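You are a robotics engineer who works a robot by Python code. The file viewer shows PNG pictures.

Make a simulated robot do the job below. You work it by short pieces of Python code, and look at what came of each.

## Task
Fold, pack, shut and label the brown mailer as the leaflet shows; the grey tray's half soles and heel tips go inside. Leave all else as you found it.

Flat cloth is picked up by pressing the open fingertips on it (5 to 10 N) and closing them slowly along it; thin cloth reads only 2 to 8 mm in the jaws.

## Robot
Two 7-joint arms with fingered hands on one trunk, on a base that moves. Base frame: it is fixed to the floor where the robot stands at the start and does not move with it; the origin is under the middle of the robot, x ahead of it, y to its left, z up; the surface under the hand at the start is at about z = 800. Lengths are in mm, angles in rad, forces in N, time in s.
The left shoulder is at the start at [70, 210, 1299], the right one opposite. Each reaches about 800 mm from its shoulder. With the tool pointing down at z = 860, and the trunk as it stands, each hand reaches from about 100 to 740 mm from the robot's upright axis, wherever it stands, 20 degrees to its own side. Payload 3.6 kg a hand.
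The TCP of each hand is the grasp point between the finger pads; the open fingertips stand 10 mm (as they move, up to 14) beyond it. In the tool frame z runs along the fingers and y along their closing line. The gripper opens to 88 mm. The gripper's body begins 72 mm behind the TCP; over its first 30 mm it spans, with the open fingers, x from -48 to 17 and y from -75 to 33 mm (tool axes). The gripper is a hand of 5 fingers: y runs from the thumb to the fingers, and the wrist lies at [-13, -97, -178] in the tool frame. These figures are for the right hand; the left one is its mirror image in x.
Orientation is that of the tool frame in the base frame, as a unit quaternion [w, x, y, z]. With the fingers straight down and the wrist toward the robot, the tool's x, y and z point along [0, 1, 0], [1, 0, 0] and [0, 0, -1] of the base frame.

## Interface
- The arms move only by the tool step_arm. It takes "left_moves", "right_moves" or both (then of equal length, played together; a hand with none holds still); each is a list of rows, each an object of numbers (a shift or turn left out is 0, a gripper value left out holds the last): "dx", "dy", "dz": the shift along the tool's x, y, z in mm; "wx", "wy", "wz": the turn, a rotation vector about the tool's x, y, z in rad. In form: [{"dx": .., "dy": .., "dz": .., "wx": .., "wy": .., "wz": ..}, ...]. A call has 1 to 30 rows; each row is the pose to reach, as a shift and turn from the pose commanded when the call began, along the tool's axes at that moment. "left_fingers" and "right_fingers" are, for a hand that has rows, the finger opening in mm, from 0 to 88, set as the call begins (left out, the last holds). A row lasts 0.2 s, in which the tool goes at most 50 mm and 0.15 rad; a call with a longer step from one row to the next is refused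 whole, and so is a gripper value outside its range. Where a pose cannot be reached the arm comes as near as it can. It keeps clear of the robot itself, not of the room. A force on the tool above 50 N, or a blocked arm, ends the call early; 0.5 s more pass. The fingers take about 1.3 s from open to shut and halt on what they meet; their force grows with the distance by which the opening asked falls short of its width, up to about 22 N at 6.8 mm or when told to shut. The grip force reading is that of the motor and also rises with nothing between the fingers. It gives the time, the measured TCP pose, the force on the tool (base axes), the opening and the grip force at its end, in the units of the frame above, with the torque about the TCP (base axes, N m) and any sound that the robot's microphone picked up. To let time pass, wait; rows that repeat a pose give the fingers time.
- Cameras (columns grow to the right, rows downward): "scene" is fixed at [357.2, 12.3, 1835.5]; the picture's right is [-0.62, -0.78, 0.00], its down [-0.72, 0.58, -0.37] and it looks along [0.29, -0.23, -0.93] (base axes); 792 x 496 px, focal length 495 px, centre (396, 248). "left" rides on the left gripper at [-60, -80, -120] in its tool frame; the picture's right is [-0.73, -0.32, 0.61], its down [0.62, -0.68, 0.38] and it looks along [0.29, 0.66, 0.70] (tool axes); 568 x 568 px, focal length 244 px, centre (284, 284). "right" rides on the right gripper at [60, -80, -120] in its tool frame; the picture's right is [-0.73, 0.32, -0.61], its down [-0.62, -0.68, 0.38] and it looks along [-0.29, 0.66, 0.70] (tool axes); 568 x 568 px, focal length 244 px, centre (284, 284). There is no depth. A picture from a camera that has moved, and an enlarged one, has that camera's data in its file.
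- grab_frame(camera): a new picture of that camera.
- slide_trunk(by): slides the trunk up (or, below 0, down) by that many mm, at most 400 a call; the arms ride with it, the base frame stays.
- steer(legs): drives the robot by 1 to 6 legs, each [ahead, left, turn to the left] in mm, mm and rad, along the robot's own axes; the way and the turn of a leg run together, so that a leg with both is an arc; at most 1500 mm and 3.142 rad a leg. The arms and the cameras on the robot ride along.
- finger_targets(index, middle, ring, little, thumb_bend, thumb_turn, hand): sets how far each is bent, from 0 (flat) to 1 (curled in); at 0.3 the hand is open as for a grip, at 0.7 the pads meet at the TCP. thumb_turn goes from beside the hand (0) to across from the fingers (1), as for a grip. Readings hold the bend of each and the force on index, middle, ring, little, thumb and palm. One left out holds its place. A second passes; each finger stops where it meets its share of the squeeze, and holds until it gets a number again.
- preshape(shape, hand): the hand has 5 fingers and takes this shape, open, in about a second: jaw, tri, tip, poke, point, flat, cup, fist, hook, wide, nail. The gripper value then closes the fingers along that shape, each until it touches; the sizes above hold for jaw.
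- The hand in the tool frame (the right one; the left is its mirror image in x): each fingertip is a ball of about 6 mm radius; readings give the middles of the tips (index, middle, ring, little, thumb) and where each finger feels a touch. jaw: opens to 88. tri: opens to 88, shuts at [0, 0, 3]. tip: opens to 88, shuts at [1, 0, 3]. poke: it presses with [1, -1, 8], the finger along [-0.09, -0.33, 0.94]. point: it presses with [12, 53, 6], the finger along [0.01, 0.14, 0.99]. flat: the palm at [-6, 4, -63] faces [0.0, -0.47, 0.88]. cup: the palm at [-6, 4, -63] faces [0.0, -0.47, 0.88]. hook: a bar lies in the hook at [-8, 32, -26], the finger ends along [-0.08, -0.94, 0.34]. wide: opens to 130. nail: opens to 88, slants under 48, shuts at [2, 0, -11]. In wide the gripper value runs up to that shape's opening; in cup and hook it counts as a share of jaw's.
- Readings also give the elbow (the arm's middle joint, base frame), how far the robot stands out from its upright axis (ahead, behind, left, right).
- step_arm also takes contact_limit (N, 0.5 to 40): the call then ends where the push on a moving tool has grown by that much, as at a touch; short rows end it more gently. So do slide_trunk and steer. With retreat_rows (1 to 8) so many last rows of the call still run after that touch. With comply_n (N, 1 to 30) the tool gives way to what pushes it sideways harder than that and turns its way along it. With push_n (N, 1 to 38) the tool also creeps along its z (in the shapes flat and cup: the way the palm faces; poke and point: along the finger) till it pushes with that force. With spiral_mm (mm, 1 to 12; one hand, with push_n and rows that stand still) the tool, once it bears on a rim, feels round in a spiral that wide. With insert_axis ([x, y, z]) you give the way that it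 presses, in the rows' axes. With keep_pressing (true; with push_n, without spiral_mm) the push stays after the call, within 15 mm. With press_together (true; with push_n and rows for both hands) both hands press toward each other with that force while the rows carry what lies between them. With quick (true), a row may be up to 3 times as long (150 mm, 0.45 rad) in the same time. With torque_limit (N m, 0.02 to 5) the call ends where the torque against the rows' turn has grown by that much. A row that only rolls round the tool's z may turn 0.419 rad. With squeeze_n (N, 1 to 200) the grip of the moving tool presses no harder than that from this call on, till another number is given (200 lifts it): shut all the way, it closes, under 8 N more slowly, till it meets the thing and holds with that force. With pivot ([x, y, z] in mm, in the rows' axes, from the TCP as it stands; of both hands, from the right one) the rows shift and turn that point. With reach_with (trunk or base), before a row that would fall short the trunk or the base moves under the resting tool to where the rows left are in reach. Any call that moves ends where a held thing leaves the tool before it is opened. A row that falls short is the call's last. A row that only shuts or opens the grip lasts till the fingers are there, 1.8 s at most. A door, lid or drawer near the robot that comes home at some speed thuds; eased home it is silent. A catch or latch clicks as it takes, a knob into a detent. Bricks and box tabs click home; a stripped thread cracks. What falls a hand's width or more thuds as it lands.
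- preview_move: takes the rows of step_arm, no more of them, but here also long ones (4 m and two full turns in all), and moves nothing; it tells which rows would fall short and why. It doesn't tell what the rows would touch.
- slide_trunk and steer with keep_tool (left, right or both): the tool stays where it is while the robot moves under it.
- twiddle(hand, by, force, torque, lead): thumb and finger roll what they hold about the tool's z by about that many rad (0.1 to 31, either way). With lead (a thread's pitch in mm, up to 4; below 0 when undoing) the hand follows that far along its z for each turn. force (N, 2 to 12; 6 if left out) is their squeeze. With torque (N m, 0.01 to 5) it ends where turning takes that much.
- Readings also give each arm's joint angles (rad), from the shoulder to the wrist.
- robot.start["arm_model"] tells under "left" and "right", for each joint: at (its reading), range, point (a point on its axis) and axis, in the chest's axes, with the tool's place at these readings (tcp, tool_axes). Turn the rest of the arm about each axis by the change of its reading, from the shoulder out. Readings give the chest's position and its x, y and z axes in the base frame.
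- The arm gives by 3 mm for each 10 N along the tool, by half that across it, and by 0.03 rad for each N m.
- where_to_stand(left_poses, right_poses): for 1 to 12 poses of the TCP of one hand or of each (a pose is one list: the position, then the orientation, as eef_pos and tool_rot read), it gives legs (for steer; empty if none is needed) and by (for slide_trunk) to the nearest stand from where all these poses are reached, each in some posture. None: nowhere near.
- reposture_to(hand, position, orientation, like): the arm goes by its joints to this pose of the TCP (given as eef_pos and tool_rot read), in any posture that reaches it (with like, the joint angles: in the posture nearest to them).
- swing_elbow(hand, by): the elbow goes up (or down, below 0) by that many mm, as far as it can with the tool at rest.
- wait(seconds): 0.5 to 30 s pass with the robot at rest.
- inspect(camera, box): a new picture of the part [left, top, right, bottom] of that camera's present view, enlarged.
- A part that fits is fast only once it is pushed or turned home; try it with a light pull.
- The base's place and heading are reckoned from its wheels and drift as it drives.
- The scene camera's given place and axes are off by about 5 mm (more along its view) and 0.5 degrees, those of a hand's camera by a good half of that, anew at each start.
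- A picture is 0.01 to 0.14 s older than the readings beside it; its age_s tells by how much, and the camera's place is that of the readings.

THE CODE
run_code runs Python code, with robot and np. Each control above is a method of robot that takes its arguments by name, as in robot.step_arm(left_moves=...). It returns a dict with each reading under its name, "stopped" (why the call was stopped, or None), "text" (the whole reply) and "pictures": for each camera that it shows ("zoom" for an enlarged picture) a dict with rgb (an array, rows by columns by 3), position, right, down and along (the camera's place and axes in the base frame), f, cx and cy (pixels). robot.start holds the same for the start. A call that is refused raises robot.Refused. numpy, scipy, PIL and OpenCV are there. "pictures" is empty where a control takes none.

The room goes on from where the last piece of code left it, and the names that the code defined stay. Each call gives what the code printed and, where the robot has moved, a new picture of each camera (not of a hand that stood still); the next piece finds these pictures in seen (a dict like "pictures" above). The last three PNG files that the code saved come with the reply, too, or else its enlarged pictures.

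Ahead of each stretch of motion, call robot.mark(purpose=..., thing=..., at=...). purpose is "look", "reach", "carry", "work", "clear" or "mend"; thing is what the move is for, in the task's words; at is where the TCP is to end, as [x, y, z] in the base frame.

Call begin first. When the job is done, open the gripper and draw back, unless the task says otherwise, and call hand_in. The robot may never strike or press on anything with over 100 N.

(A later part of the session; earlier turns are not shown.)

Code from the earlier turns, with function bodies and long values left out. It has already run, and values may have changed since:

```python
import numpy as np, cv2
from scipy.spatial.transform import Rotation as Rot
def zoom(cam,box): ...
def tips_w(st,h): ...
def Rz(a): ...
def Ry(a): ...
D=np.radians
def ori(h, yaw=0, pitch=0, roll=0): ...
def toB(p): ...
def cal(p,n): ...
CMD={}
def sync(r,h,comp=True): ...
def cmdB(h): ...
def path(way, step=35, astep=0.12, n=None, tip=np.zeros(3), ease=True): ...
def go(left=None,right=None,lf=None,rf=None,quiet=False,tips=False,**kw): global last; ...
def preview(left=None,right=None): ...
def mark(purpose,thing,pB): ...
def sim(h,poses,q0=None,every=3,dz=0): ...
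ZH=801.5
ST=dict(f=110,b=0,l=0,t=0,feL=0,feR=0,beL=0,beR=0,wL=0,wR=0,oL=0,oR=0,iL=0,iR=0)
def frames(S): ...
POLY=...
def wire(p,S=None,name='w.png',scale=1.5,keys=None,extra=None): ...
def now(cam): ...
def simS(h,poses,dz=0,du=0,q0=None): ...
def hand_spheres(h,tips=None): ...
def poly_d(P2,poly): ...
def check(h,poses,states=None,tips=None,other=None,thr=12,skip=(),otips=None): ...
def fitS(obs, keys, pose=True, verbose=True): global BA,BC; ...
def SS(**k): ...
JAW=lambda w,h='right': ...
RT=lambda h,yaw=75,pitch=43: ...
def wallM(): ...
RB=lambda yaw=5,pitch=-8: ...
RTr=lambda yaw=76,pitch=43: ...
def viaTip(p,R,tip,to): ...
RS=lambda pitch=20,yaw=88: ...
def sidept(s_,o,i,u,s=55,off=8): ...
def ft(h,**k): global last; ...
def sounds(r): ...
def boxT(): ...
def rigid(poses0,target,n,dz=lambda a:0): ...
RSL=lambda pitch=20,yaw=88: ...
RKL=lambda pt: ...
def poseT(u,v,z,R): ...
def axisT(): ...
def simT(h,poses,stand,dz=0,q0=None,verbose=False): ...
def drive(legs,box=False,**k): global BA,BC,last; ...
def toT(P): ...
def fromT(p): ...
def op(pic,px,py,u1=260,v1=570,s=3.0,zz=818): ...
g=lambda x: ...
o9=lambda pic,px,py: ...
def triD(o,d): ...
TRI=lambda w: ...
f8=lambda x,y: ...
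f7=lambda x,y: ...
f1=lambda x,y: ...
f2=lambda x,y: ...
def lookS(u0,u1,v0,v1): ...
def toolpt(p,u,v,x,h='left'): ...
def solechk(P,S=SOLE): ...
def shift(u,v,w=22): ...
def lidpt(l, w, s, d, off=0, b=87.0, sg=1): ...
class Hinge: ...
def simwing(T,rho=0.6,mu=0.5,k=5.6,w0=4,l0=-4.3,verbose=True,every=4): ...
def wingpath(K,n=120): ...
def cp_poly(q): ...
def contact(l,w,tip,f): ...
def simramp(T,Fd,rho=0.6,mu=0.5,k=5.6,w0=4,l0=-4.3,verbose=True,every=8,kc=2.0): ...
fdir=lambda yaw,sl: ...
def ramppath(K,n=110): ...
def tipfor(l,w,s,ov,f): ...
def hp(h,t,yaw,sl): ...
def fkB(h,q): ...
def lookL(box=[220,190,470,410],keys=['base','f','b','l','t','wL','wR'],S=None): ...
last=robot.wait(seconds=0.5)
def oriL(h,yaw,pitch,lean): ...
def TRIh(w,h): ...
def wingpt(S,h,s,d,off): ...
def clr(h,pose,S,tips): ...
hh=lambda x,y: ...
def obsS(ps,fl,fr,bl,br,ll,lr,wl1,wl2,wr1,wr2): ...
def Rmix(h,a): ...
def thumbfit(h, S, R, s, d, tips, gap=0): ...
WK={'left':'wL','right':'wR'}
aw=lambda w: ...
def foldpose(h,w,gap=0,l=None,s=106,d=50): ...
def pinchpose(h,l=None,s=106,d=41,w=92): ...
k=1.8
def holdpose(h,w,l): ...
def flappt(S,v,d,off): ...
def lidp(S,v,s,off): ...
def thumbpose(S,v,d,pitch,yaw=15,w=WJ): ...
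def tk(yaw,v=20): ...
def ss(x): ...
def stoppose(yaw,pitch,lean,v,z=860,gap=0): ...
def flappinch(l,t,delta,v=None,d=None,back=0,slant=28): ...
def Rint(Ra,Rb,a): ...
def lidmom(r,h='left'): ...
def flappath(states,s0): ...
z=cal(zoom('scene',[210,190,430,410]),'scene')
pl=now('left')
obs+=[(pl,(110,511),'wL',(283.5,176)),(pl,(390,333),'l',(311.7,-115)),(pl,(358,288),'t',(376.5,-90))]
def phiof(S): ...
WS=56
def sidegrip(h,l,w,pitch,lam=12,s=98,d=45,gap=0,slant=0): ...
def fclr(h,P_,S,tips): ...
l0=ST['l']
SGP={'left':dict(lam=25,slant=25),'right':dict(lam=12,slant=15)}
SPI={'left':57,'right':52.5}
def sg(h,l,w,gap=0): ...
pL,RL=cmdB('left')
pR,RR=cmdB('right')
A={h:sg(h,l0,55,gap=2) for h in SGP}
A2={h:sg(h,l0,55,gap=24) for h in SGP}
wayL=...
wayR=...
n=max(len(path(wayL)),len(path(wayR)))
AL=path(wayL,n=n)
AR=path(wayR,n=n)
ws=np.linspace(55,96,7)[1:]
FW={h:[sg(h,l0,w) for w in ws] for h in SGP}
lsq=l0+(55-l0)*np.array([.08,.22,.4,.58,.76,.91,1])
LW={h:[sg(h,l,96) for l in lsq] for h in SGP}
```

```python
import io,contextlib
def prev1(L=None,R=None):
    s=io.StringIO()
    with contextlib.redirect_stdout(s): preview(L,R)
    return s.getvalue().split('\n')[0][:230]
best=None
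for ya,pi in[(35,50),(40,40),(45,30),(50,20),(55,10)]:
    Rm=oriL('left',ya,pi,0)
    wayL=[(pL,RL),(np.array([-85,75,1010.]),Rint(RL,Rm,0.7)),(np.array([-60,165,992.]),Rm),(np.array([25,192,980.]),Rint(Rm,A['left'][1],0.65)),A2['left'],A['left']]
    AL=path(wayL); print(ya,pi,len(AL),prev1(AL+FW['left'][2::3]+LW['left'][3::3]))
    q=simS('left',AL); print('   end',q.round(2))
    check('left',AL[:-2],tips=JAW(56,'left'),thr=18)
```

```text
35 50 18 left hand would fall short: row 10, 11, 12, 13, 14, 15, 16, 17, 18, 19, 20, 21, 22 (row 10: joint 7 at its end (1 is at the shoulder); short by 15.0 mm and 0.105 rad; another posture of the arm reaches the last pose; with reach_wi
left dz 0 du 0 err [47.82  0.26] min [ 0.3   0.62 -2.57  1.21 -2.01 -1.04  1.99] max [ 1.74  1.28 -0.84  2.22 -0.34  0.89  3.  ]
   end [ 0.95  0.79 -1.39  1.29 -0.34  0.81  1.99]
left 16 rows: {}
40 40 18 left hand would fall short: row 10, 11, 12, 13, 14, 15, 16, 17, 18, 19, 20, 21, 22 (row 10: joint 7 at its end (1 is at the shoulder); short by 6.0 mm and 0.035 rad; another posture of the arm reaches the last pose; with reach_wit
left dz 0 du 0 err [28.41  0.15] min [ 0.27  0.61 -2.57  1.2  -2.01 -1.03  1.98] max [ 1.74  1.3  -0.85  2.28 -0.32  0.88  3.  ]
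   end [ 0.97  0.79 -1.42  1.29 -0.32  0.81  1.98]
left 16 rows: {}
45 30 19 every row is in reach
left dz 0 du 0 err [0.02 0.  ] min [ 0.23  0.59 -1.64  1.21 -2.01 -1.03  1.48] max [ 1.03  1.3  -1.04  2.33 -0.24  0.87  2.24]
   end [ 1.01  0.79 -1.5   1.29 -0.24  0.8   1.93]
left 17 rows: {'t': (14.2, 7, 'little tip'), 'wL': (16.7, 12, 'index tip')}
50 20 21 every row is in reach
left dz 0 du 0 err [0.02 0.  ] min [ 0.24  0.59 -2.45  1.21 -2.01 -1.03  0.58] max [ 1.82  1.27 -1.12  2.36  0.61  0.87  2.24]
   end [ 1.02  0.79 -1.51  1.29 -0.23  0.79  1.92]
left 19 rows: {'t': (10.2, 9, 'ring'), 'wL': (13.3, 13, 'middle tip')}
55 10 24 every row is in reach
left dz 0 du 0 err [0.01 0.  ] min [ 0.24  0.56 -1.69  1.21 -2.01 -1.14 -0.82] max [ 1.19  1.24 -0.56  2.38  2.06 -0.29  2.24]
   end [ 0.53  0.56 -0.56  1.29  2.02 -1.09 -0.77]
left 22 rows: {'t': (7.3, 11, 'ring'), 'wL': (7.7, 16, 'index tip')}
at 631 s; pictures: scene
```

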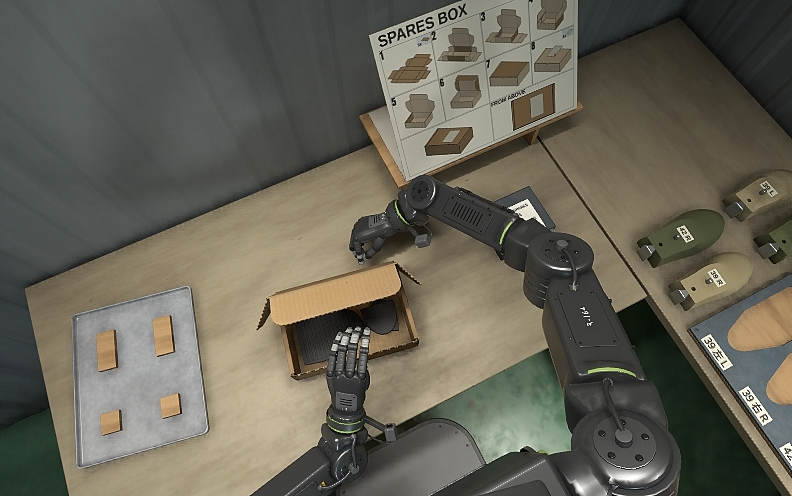

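```python
VT=-15
for yaw in(0,15,25):
  for w in(60,75):
    for rel in(30,36,42):
        S=SS(l=55,t=106,wL=88,wR=88); pi=rel-phiof(S)
        P_=thumbpose(S,VT,42,pi,yaw,w); c=fclr('left',P_,S,JAW(w,'left'))
        Y=np.linalg.inv(frames(S)['l'])@np.r_[P_[0]+P_[1]@JAW(w,'left')[0],1]
        print(yaw,w,rel,'s index',round(Y[0]-152.2),c)
```

```text
0 60 30 s index 93 {'index tip': (-0.2, 'l'), 'index': (0.8, 'l'), 'middle tip': (-0.2, 'l'), 'middle': (3.5, 'l'), 'ring tip': (-2.8, 'l'), 'ring': (4.6, 'l'), 'little tip': (-2.9, 'l'), 'little': (9.5, 'l'), 'thumb tip': (-0.0, 't'), 'thumb': (8.2, 't')}
0 60 36 s index 97 {'index tip': (-6.6, 'l'), 'index': (6.7, 'l'), 'middle tip': (-6.6, 'l'), 'middle': (9.7, 'l'), 'ring tip': (-6.6, 'l'), 'ring': (10.4, 'l'), 'little tip': (2.5, 'l'), 'thumb tip': (-0.0, 't'), 'thumb': (9.8, 't')}
0 60 42 s index 102 {'index tip': (-3.1, 'l'), 'middle tip': (-3.1, 'l'), 'ring tip': (-0.9, 'l'), 'little tip': (7.4, 'l'), 'thumb tip': (-0.0, 't'), 'thumb': (11.2, 't')}
0 75 30 s index 80 {'index tip': (-7.7, 'l'), 'index': (7.0, 'l'), 'middle tip': (-7.7, 'l'), 'middle': (10.4, 'l'), 'ring tip': (-5.3, 'l'), 'ring': (11.0, 'l'), 'little tip': (4.2, 'l'), 'thumb tip': (-0.0, 't'), 'thumb': (6.4, 't')}
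0 75 36 s index 85 {'index tip': (-0.2, 'l'), 'middle tip': (-0.2, 'l'), 'ring tip': (2.2, 'l'), 'little tip': (10.9, 'l'), 'thumb tip': (-0.0, 't'), 'thumb': (8.1, 't')}
0 75 42 s index 91 {'index tip': (7.0, 'l'), 'middle tip': (7.0, 'l'), 'ring tip': (9.2, 'l'), 'thumb tip': (-0.0, 't'), 'thumb': (9.7, 't')}
15 60 30 s index 96 {'index tip': (1.7, 'l'), 'index': (-1.3, 'l'), 'middle tip': (-0.2, 'l'), 'middle': (3.2, 'l'), 'ring tip': (-4.6, 'l'), 'ring': (6.3, 'l'), 'little tip': (0.6, 'l'), 'thumb tip': (-0.0, 't'), 'thumb': (5.9, 't')}
15 60 36 s index 100 {'index tip': (-4.4, 'l'), 'index': (4.3, 'l'), 'middle tip': (-6.5, 'l'), 'middle': (9.5, 'l'), 'ring tip': (-4.5, 'l'), 'little tip': (6.6, 'l'), 'thumb tip': (-0.0, 't'), 'thumb': (7.5, 't')}
15 60 42 s index 105 {'index tip': (-5.6, 'l'), 'index': (9.3, 'l'), 'middle tip': (-3.2, 'l'), 'ring tip': (1.5, 'l'), 'thumb tip': (-0.0, 't'), 'thumb': (9.1, 't')}
15 75 30 s index 84 {'index tip': (-5.6, 'l'), 'index': (4.8, 'l'), 'middle tip': (-7.4, 'l'), 'middle': (10.0, 'l'), 'ring tip': (-3.8, 'l'), 'little tip': (7.4, 'l'), 'thumb tip': (-0.0, 't'), 'thumb': (4.3, 't')}
15 75 36 s index 89 {'index tip': (-2.7, 'l'), 'index': (11.4, 'l'), 'middle tip': (-0.6, 'l'), 'ring tip': (4.0, 'l'), 'thumb tip': (-0.0, 't'), 'thumb': (6.1, 't')}
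15 75 42 s index 94 {'index tip': (4.1, 'l'), 'middle tip': (6.5, 'l'), 'ring tip': (11.2, 'l'), 'thumb tip': (-0.0, 't'), 'thumb': (7.7, 't')}
25 60 30 s index 101 {'index tip': (4.2, 'l'), 'index': (-4.1, 'l'), 'middle tip': (1.3, 'l'), 'middle': (1.5, 'l'), 'ring tip': (-4.3, 'l'), 'ring': (5.8, 'l'), 'little tip': (1.4, 'l'), 'thumb tip': (-0.0, 't'), 'thumb': (4.2, 't')}
25 60 36 s index 104 {'index tip': (-1.4, 'l'), 'index': (1.0, 'l'), 'middle tip': (-4.9, 'l'), 'middle': (7.5, 'l'), 'ring tip': (-4.8, 'l'), 'ring': (11.9, 'l'), 'little tip': (7.6, 'l'), 'thumb tip': (-0.0, 't'), 'thumb': (5.9, 't')}
25 60 42 s index 109 {'index tip': (-6.6, 'l'), 'index': (5.6, 'l'), 'middle tip': (-5.1, 'l'), 'ring tip': (1.1, 'l'), 'thumb tip': (-0.0, 't'), 'thumb': (7.6, 't')}
25 75 30 s index 89 {'index tip': (-2.6, 'l'), 'index': (1.6, 'l'), 'middle tip': (-5.5, 'l'), 'middle': (7.9, 'l'), 'ring tip': (-4.5, 'l'), 'ring': (11.7, 'l'), 'little tip': (7.8, 'l'), 'thumb tip': (-0.0, 't'), 'thumb': (2.8, 't')}
25 75 36 s index 93 {'index tip': (-6.2, 'l'), 'index': (7.7, 'l'), 'middle tip': (-2.7, 'l'), 'ring tip': (3.2, 'l'), 'thumb tip': (-0.0, 't'), 'thumb': (4.6, 't')}
25 75 42 s index 98 {'index tip': (0.1, 'l'), 'middle tip': (4.0, 'l'), 'ring tip': (10.2, 'l'), 'thumb tip': (-0.0, 't'), 'thumb': (6.4, 't')}
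at 631 s; pictures: none, as the robot has not moved
```

```python
def corner(l,t,d,rel,v=None,gap=0,slant=10,yaw=0,w=60):
    S=SS(l=l,t=t); R=oriL('left',yaw,0,rel-phiof(S))@Ry(-D(slant)); T=JAW(w,'left')
    return flappt(S,VT if v is None else v,d,8.5+gap)-R@T[4],R
def trans(P0,l):
    C=corner(l,50,54,52); p,R=P0
    return [P0,(p+[0,28,12],R),(np.array([-30,150,1000.]),Rint(R,C[1],0.45)),(C[0]+[0,50,32],Rint(R,C[1],0.92)),(C[0]+[0,0,16],C[1]),C]
TR=path(trans(LW['left'][-1],55))
TK=[corner(l,t,d,rel) for l,t,d,rel in[(55,70,50,50),(55,90,45,48),(55,106,42,46),(64,106,42,46),(73,106,42,46)]]
check('left',TR,states=SS(l=55,t=50,wL=88,wR=88),tips=JAW(60,'left'),other=[LW['right'][-1]],otips=JAW(56,'right'),thr=25)
for ya,pi in[(45,30),(50,20),(55,10)]:
    Rm=oriL('left',ya,pi,0)
    wayL=[(pL,RL),(np.array([-92,75,1010.]),Rint(RL,Rm,0.7)),(np.array([-66,170,992.]),Rm),(np.array([25,198,980.]),Rint(Rm,A['left'][1],0.65)),A2['left'],A['left']]
    AL=path(wayL); ch=AL[1::2]+[FW['left'][-1],LW['left'][3],LW['left'][-1]]+TR[1::2]+TK[2::2]
    print(ya,pi,len(AL),len(ch),prev1(ch))
    q=simS('left',AL+FW['left']+LW['left']+TR+TK); print('   end',q.round(2))
```

```text
left 15 rows: {'l': (11.5, 14, 'middle tip'), 't': (-0.0, 14, 'thumb tip'), 'wL': (15.7, 0, 'index tip')}
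45 30 19 21 every row is in reach
left dz 0 du 0 err [0.07 0.  ] min [ 0.22  0.24 -2.24  1.21 -2.01 -1.41  1.2 ] max [ 1.66  1.33 -1.    2.43  0.28  0.87  2.33]
   end [ 0.28  0.45 -1.24  2.04 -0.55 -1.1   1.33]
50 20 21 22 every row is in reach
left dz 0 du 0 err [0.07 0.  ] min [ 0.22  0.24 -2.48  1.21 -2.01 -1.41  0.57] max [ 1.84  1.3  -1.12  2.43  0.6   0.87  2.33]
   end [ 0.28  0.45 -1.24  2.04 -0.55 -1.1   1.33]
55 10 24 24 left hand would fall short: row 21, 22, 23, 24 (row 21: joint 5, 7 at its end (1 is at the shoulder); short by 33.0 mm and 0.122 rad; another posture of the arm reaches the last pose; with reach_with the robot looks for a place fr
left dz 0 du 0 err [0.05 0.  ] min [-0.14 -0.07 -1.68  1.21 -2.02 -1.41 -1.44] max [ 1.16  1.26 -0.2   2.43  2.07 -0.29  2.23]
   end [-0.14  0.18 -0.77  2.04 -0.54 -0.83  0.8 ]
at 631 s; pictures: scene
```

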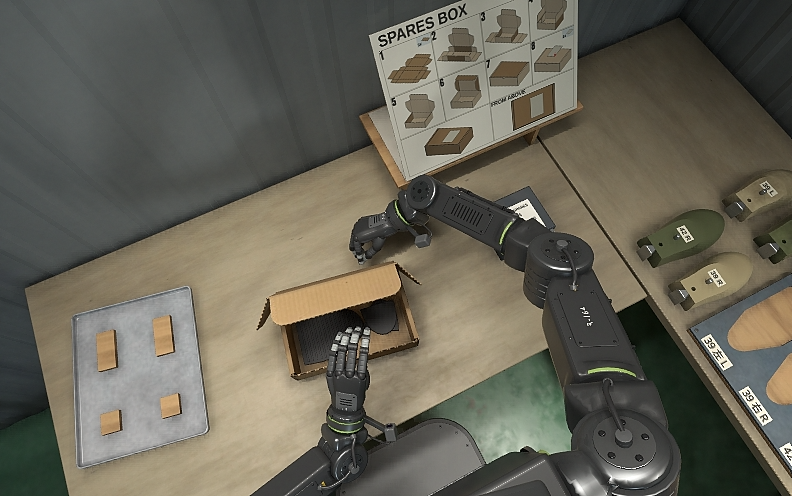

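```python
Rm=oriL('left',47,26,0)
wayL=[(pL,RL),(np.array([-92,75,1010.]),Rint(RL,Rm,0.7)),(np.array([-66,170,992.]),Rm),(np.array([25,198,980.]),Rint(Rm,A['left'][1],0.65)),A2['left'],A['left']]
AL=path(wayL); AR=path(wayR,n=len(AL))
check('left',AL[:-2],tips=JAW(56,'left'),thr=22)
t_=prev1(AL,AR); print(t_)
if t_.startswith('every'):
    mark('mend','lid wings',A['left'][0])
    r=go(AL,AR,lf=56,rf=56,tips=True)
    z=cal(zoom('scene',[210,190,430,410]),'scene')
    wire(z,name='w.png',scale=1.8,keys=['l','t','wL','wR'])
```

```text
left 18 rows: {'t': (19.8, 8, 'little tip'), 'wL': (20.0, 13, 'index tip')}
every row is in reach
  !! left off by 9.4 0.028
t=635.4 stopped=None
 left: pB=[ 50.  137.9 960.6] fB=[ 0.1 -0.6  0.1] w=56.1 ff=[0.0, 0.0, 0.0, 0.0, 0.1, 0.1] q=[ 1.11  0.76 -1.68  1.23 -0.05  0.83  1.83]
   tipsB=[(72.9, 117.0, 976.8), (81.6, 123.7, 967.5), (89.8, 131.6, 960.5), (100.7, 142.8, 958.4), (23.8, 152.6, 943.6)]
 right: pB=[  47.  -133.5  964.2] fB=[-1.6 -0.3  1.1] w=53.8 ff=[0.0, 0.0, 0.1, 0.1, 0.0, 0.0] q=[ 0.43  0.9  -0.76  1.49  2.46 -0.85 -0.72]
   tipsB=[(68.5, -110.6, 976.7), (76.1, -113.9, 965.1), (85.3, -119.8, 956.4), (94.8, -129.4, 951.5), (21.1, -151.8, 952.4)]
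  left joints allow a turn about the tool's z of: [0.524, -1.047]
  right joints allow a turn about the tool's z of: [2.793, -0.698]
at 635 s; pictures: scene, right, left, w.png
```

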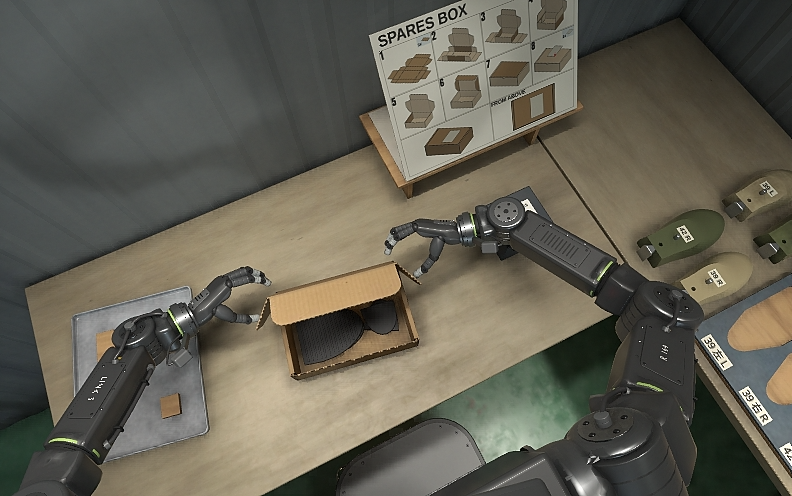

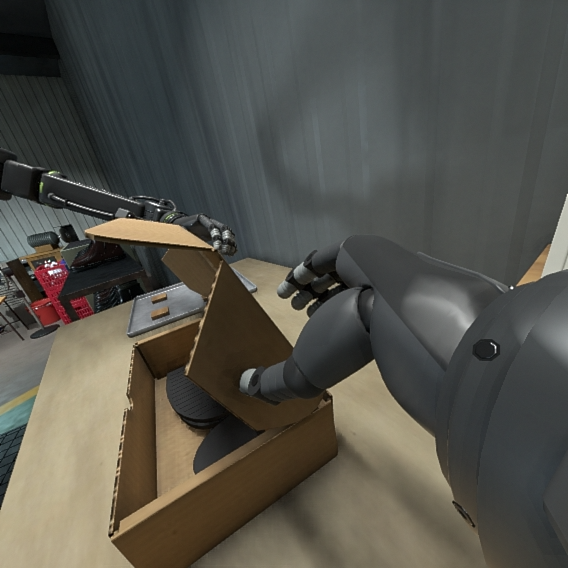

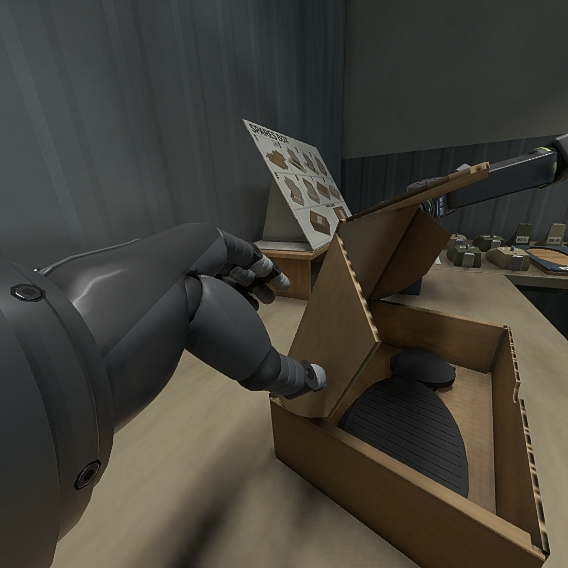

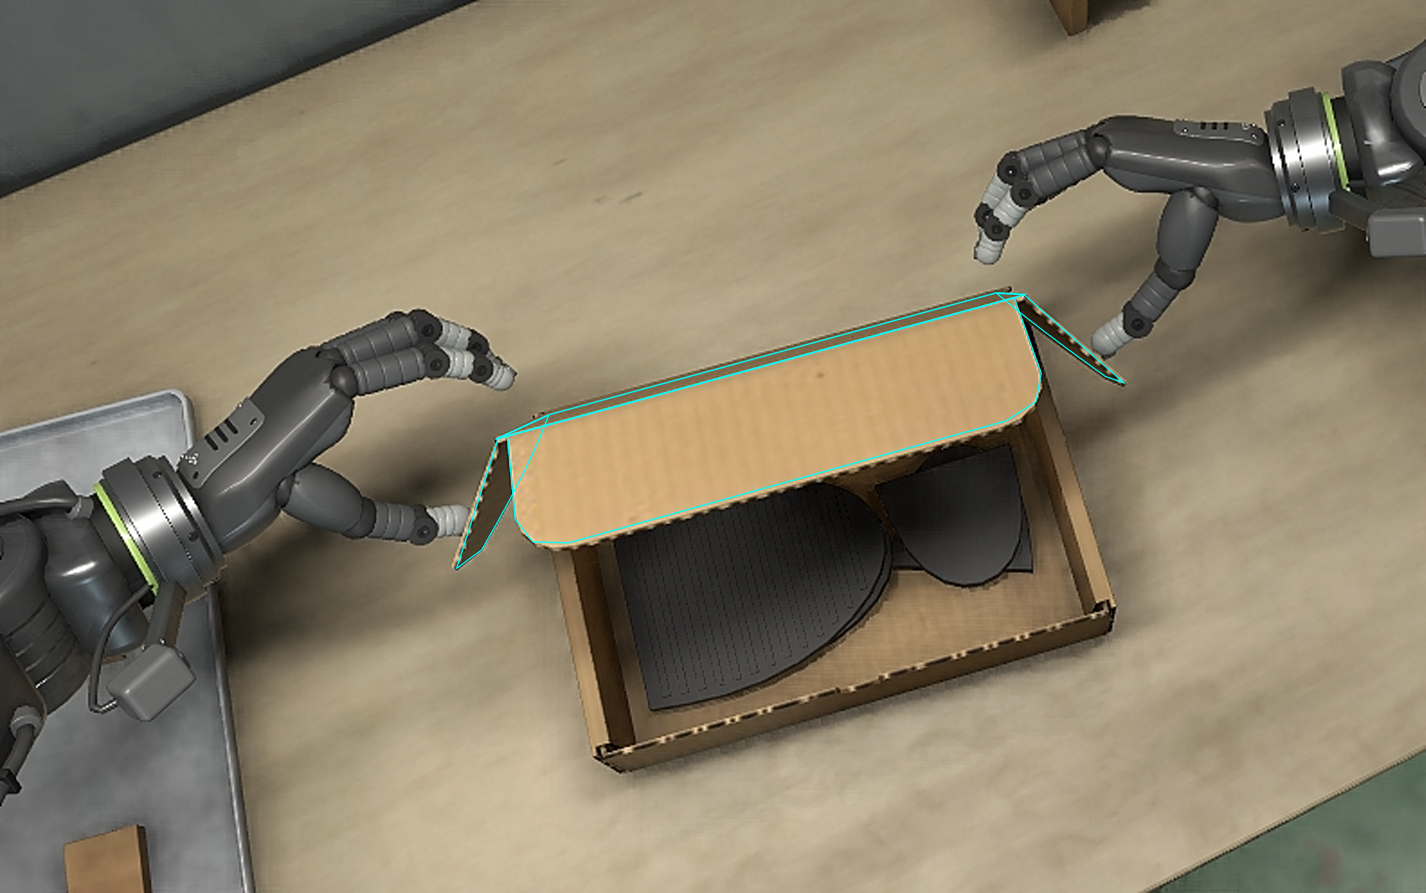

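```python
print(r['text'][:900])
r2=robot.grab_frame(camera='left')
print([k_ for k_ in r2 if 'eef' in k_])
for h in('left','right'):
    if h+'_eef_pos' in r2: print(h,toB(r2[h+'_eef_pos']).round(1),A[h][0].round(1))
print(toB(r2['pictures']['left']['position']).round(1),(A['left'][0]+A['left'][1]@[-60,-80,-120]).round(1),(cmdB('left')[0]+cmdB('left')[1]@[-60,-80,-120]).round(1))
preview([cmdB('left')],None)
print([tuple(np.round(t,1)) for t in tips_w(r,'left')])
```

```text
t: 635.4
left_eef_pos: [712.3, 64.7, 960.6]
left_tool_rot: [0.31, 0.882, 0.184, -0.304]
left_ft_force: [-0.1, -0.6, 0.1]
left_ft_torque: [-0.01, 0.0, 0.0]
left_width: 56.1
left_finger_force: 0.1
left_shape: wide
left_bend: [0.45, 0.45, 0.45, 0.45, 0.45, 1.0]
left_finger forces: [0.0, 0.0, 0.0, 0.0, 0.1, 0.1]
left_fingertips: [[-4.4, 34.6, 2.7], [10.0, 33.8, 2.1], [23.0, 33.1, -0.8], [35.9, 34.9, -9.6], [0.2, -34.4, 3.0]]
left_joint angles: [1.11, 0.764, -1.677, 1.234, -0.052, 0.829, 1.829]
left_elbow: [539.9, 405.1, 1169.9]
right_eef_pos: [607.2, -185.5, 964.2]
right_tool_rot: [-0.302, 0.46, 0.736, 0.395]
right_ft_force: [-1.6, 0.3, 1.1]
right_ft_torque: [0.01, 0.02, -0.01]
right_width: 53.8
right_finger_force: 0.0
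right_shape: jaw
right_bend: [0.45, 0.45, 0.45, 0.45, 0.46, 0.99]
right_finger forces: [0.0, 0.0, 0.1, 0.1, 0.0, 0.0]
right_fingertips: [[4.6, 33.4, 2.6], [-9.7, 33.5, 2.9], [
[]
[ -32.4  243.2 1038.8] [ -39.5  241.2 1046.9] [ -31.7  245.1 1039.6]
every row is in reach
left fingertips at the last pose, as now bent (base frame): [[724.0, 37.0, 977.0], [735.0, 39.0, 967.0], [746.0, 43.0, 961.0], [761.0, 51.0, 959.0], [692.0, 89.0, 944.0]]
[(np.float64(725.6), np.float64(36.7), np.float64(976.8)), (np.float64(736.2), np.float64(39.7), np.float64(967.5)), (np.float64(746.8), np.float64(43.9), np.float64(960.5)), (np.float64(761.1), np.float64(50.1), np.float64(958.4)), (np.float64(693.5), np.float64(88.2), np.float64(943.6))]
at 635 s; pictures: scene
```

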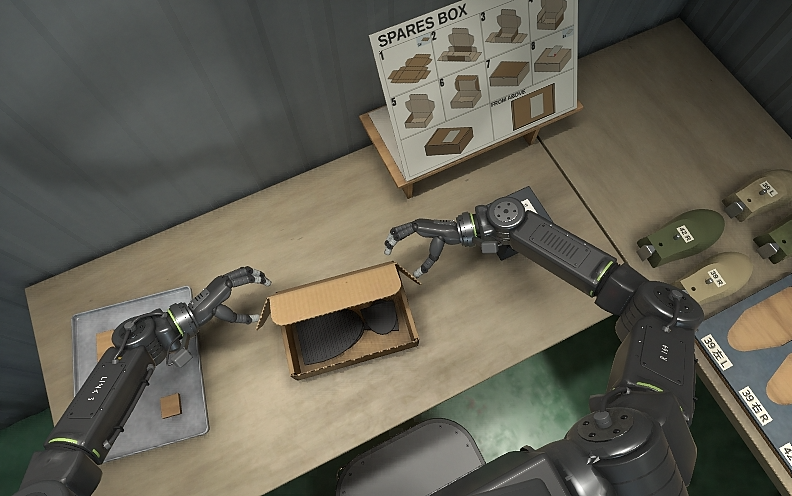

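```python
import re,ast
def syncP(h):
    sync(last,h); t=robot.preview_move(**{h+'_moves':[{'dx':0}]})['text']
    m=re.search(h+r' fingertips at the last pose[^:]*: (\[\[.*?\]\])',t); T=np.array(ast.literal_eval(m.group(1)))
    dd=(T-np.array(tips_w(last,h))).mean(0); CMD[h]=(CMD[h][0]+dd,CMD[h][1]); return dd
old=CMD['right']; print(syncP('left').round(1),syncP('right').round(1),(CMD['right'][0]-old[0]).round(1))
ws=55+41*np.array([0.03,0.2,0.4,0.6,0.78,0.92,1]); FW={h:[sg(h,l0,w) for w in ws] for h in SGP}
mark('mend','lid wings',FW['left'][-1][0])
r=go(FW['left'],FW['right'],tips=True)
ST.update(wL=96,wR=96)
z=cal(zoom('scene',[210,190,430,410]),'scene')
wire(z,name='w.png',scale=1.8,keys=['l','t','wL','wR'])
```

```text
[-1.1  0.1  0.2] [ 0.3  0.9 -0.8] [ 1.6 -0.5  0.5]
t=637.4 stopped=None
 left: pB=[ 34.8 104.2 965.4] fB=[-0.3  2.6  0.2] w=55.6 ff=[0.0, 0.1, 0.0, 0.0, 2.0, 0.0] q=[ 1.1   0.79 -1.68  1.4  -0.07  0.67  1.82]
   tipsB=[(57.7, 83.2, 981.6), (66.5, 90.2, 972.5), (74.7, 98.3, 965.8), (85.5, 109.6, 964.1), (6.7, 120.1, 948.5)]
 right: pB=[  35.8 -100.8  958.8] fB=[ 0.  -1.6  0.1] w=57.2 ff=[0.0, 0.1, 0.0, 0.0, 1.7, 0.1] q=[ 0.42  0.87 -0.79  1.55  2.41 -0.76 -0.68]
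   tipsB=[(57.6, -78.1, 971.2), (64.9, -81.4, 959.4), (74.0, -87.3, 950.6), (83.4, -96.8, 945.5), (8.3, -119.9, 946.6)]
  left_touch: [None, None, None, None, [-2.2, -32.9, 6.1]]
  right_touch: [None, None, None, None, [1.0, -33.1, 7.1]]
  left joints allow a turn about the tool's z of: [0.698, -1.047]
  right joints allow a turn about the tool's z of: [0.524, -0.698]
at 637 s; pictures: scene, right, left, w.png
```

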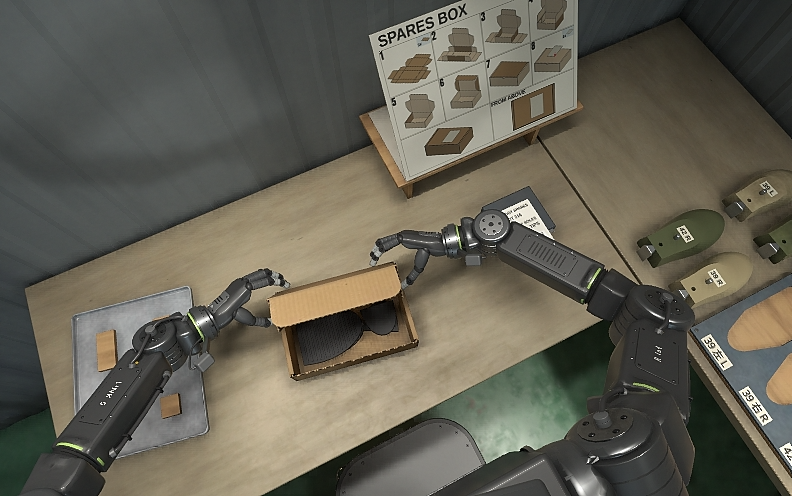

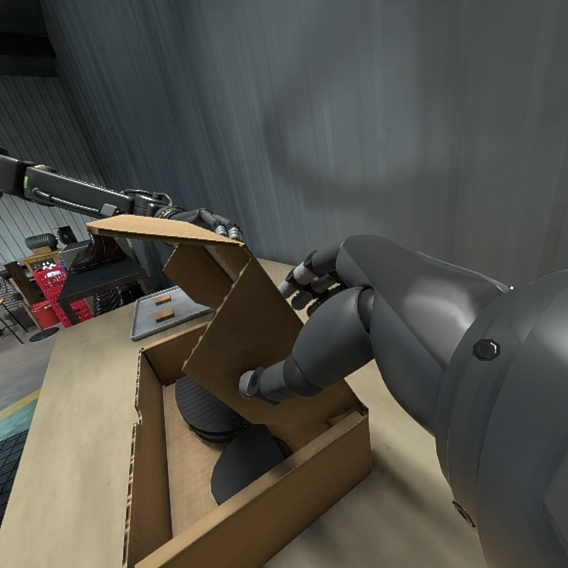

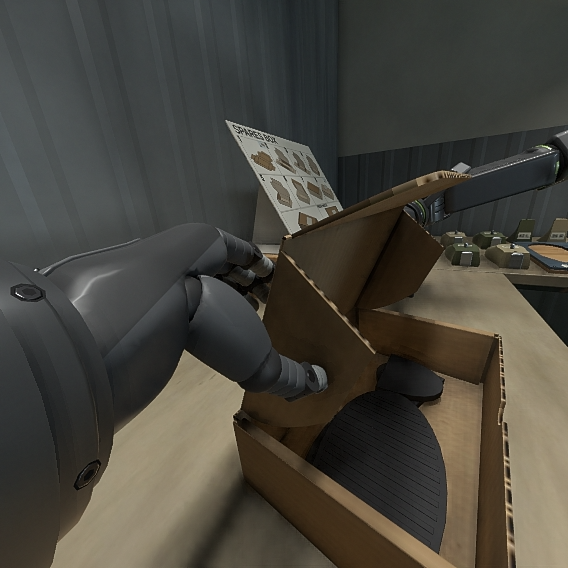

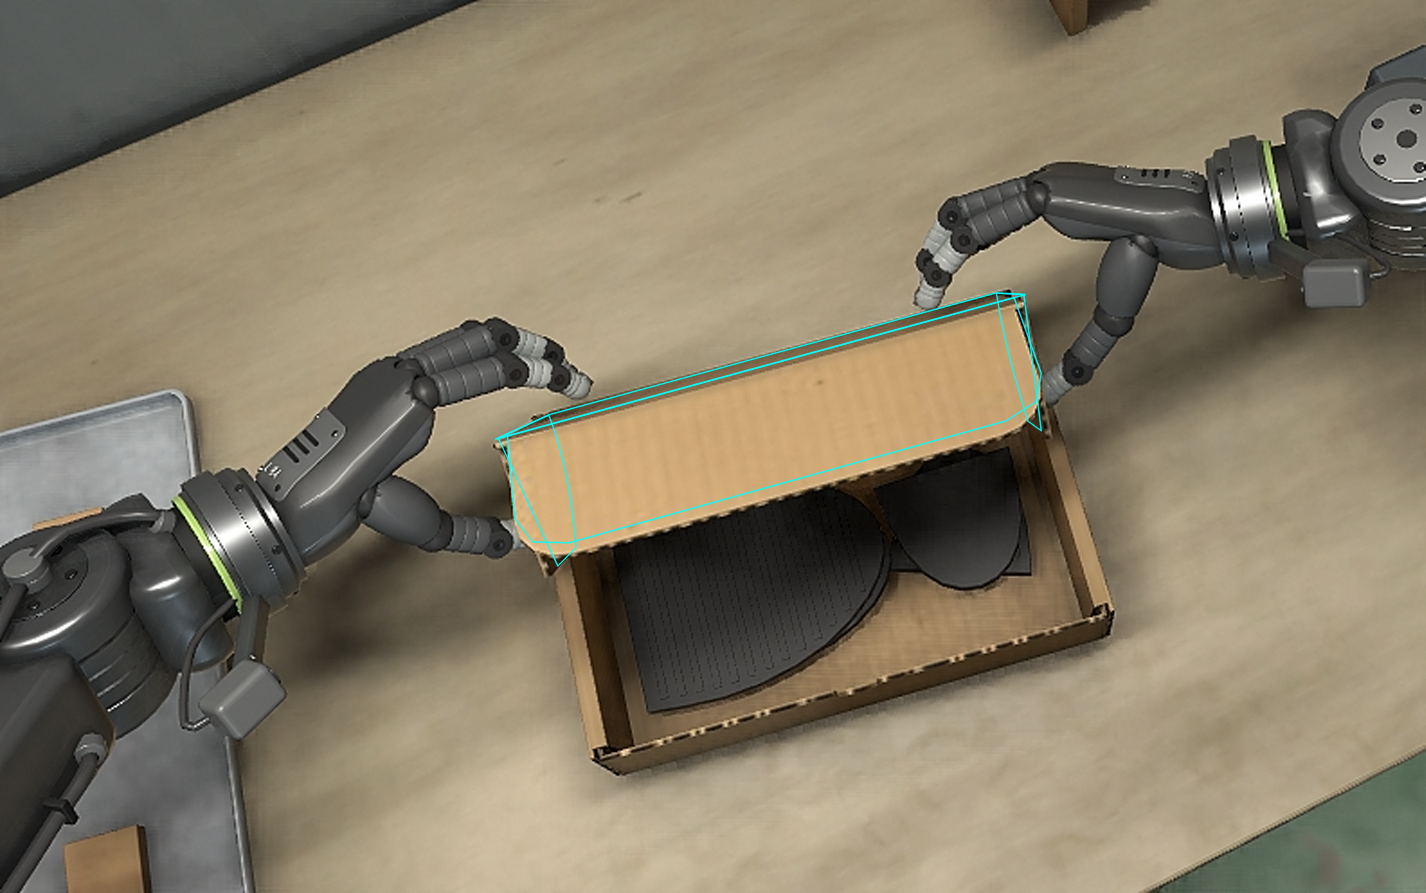

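```python
aa=np.array([.06,.18,.35,.53,.7,.85,.95,1]); lsq=l0+(56-l0)*aa
LW={h:[sg(h,l,min(98.5,96+2.5*(i+1)/2)) for i,l in enumerate(lsq)] for h in SGP}
mark('work','lid',LW['right'][-1][0])
r=go(LW['left'],LW['right'],tips=True)
ST.update(l=56,wL=94,wR=94)
z=cal(zoom('scene',[210,190,430,410]),'scene')
wire(z,name='w.png',scale=1.8,keys=['l','t','wL','wR'])
```

```text
t=639.6 stopped=None
 left: pB=[ -6.5 102.2 923.1] fB=[-0.   2.2  0.9] w=56.7 ff=[0.0, 0.0, 0.0, 0.0, 1.5, 0.0] q=[ 0.67  0.83 -1.32  1.46 -0.02  0.74  1.04]
   tipsB=[(4.2, 81.1, 948.9), (16.5, 88.0, 945.9), (27.1, 96.1, 944.6), (37.2, 107.4, 948.9), (-20.6, 117.2, 894.0)]
 right: pB=[ -1.6 -99.3 920.3] fB=[-0.2 -1.7  2.2] w=55.6 ff=[0.5, 0.1, 0.0, 0.0, 1.5, 0.0] q=[ 0.09  0.78 -0.55  1.66  2.39 -0.7  -1.36]
   tipsB=[(10.0, -75.7, 943.7), (22.8, -79.9, 936.2), (35.2, -85.8, 933.6), (45.9, -95.3, 934.3), (-17.3, -117.2, 896.3)]
  left_touch: [None, None, None, None, [-2.1, -32.2, 6.7]]
  right_touch: [[5.7, 30.2, 6.0], None, None, None, [1.2, -31.2, 7.0]]
  left joints allow a turn about the tool's z of: [4.363, -4.363]
  right joints allow a turn about the tool's z of: [1.047, -2.094]
at 640 s; pictures: scene, right, left, w.png
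```

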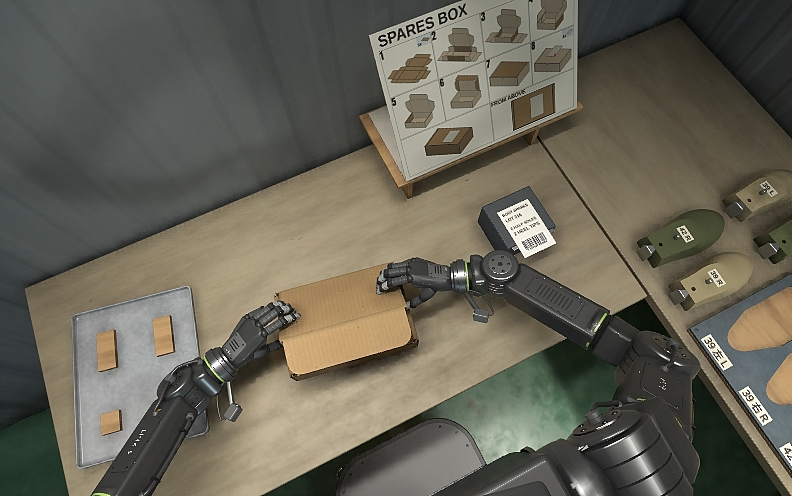

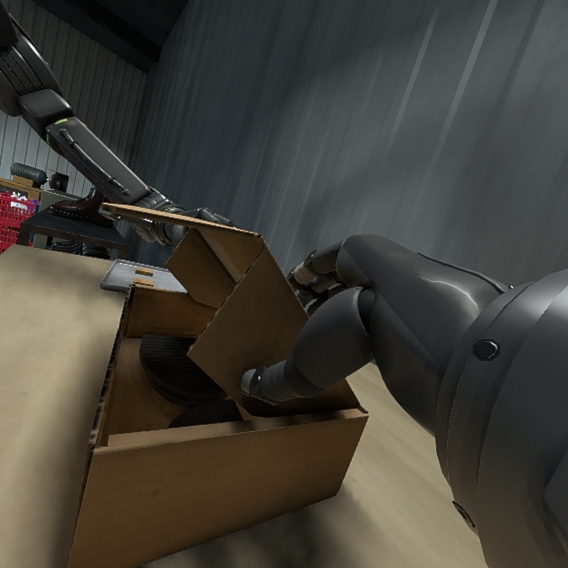

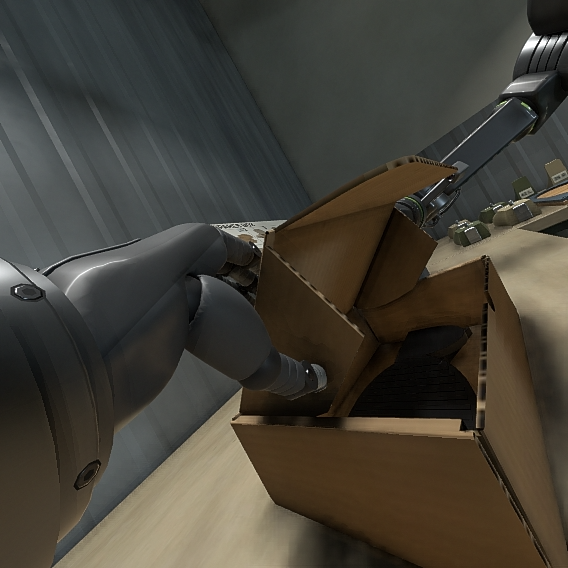

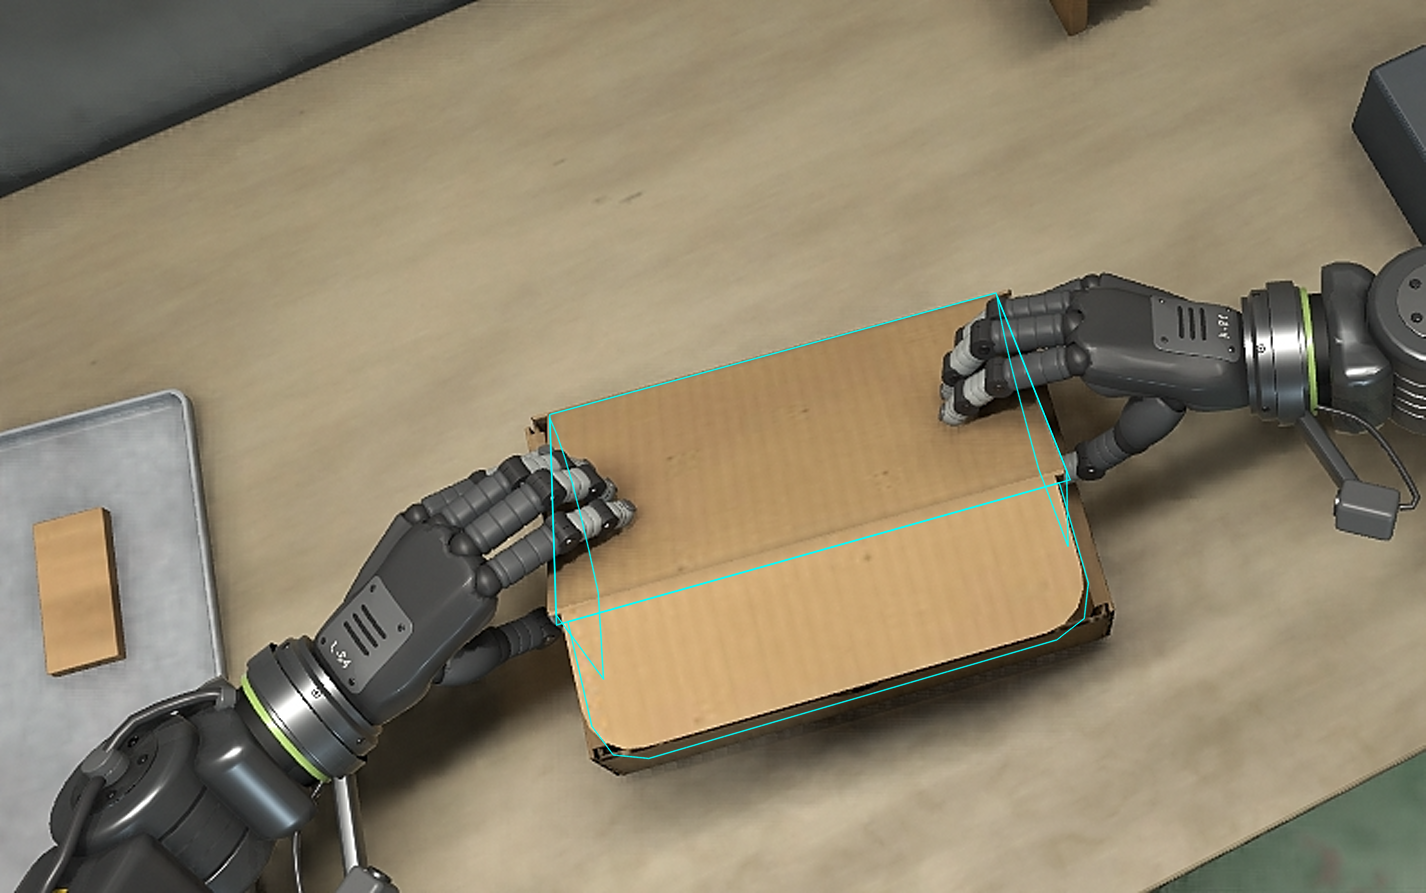

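```python
pl=now('left'); pr=now('right')
obs=[(z,(592/k,761/k),'oL',(-83,197,-1)),(z,(1112/k,604/k),'oR',(-83,-197,-1)),(z,(549/k,614/k),'l',(311.7,115)),(z,(1066/k,474/k),'l',(311.7,-115)),(z,(532/k,418/k),'b',(152.2,122.7)),(z,(1008/k,291/k),'b',(152.2,-122.7)),
 (z,(640/k,748/k),'t',(376.5,90)),(z,(1048/k,636/k),'t',(376.5,-90)),(pr,(262,236),'l',(311.7,-115)),(pr,(188,355),'wR',(283.5,-176)),(pl,(267,235),'l',(311.7,115)),(pl,(365,338),'wL',(283.5,176)),(pr,(103,206),'t',(376.5,-90)),(pl,(420,158),'t',(376.5,90))]
fitS(obs,['l','t','wL','wR'])
pl2=dict(pl,rgb=g(pl['rgb']));pr2=dict(pr,rgb=g(pr['rgb']))
wire(pl2,name='l.png',scale=1.8,keys=['l','t','wL','oL','f'])
wire(pr2,name='r.png',scale=1.8,keys=['l','t','wR','oR','f'])
wire(z,name='w.png',scale=1.8,keys=['l','t','f'])
```

```text
box in table frame [10.7  1.2] -9.84
{'l': 53.6, 't': 46.4, 'wL': 95.6, 'wR': 93.9} res mm [1.5 1.2 0.9 1.8 1.6 0.1 0.9 2.7 2.5 0.6 0.5 0.5 1.5 2. ]
at 640 s; pictures: l.png, r.png, w.png
```

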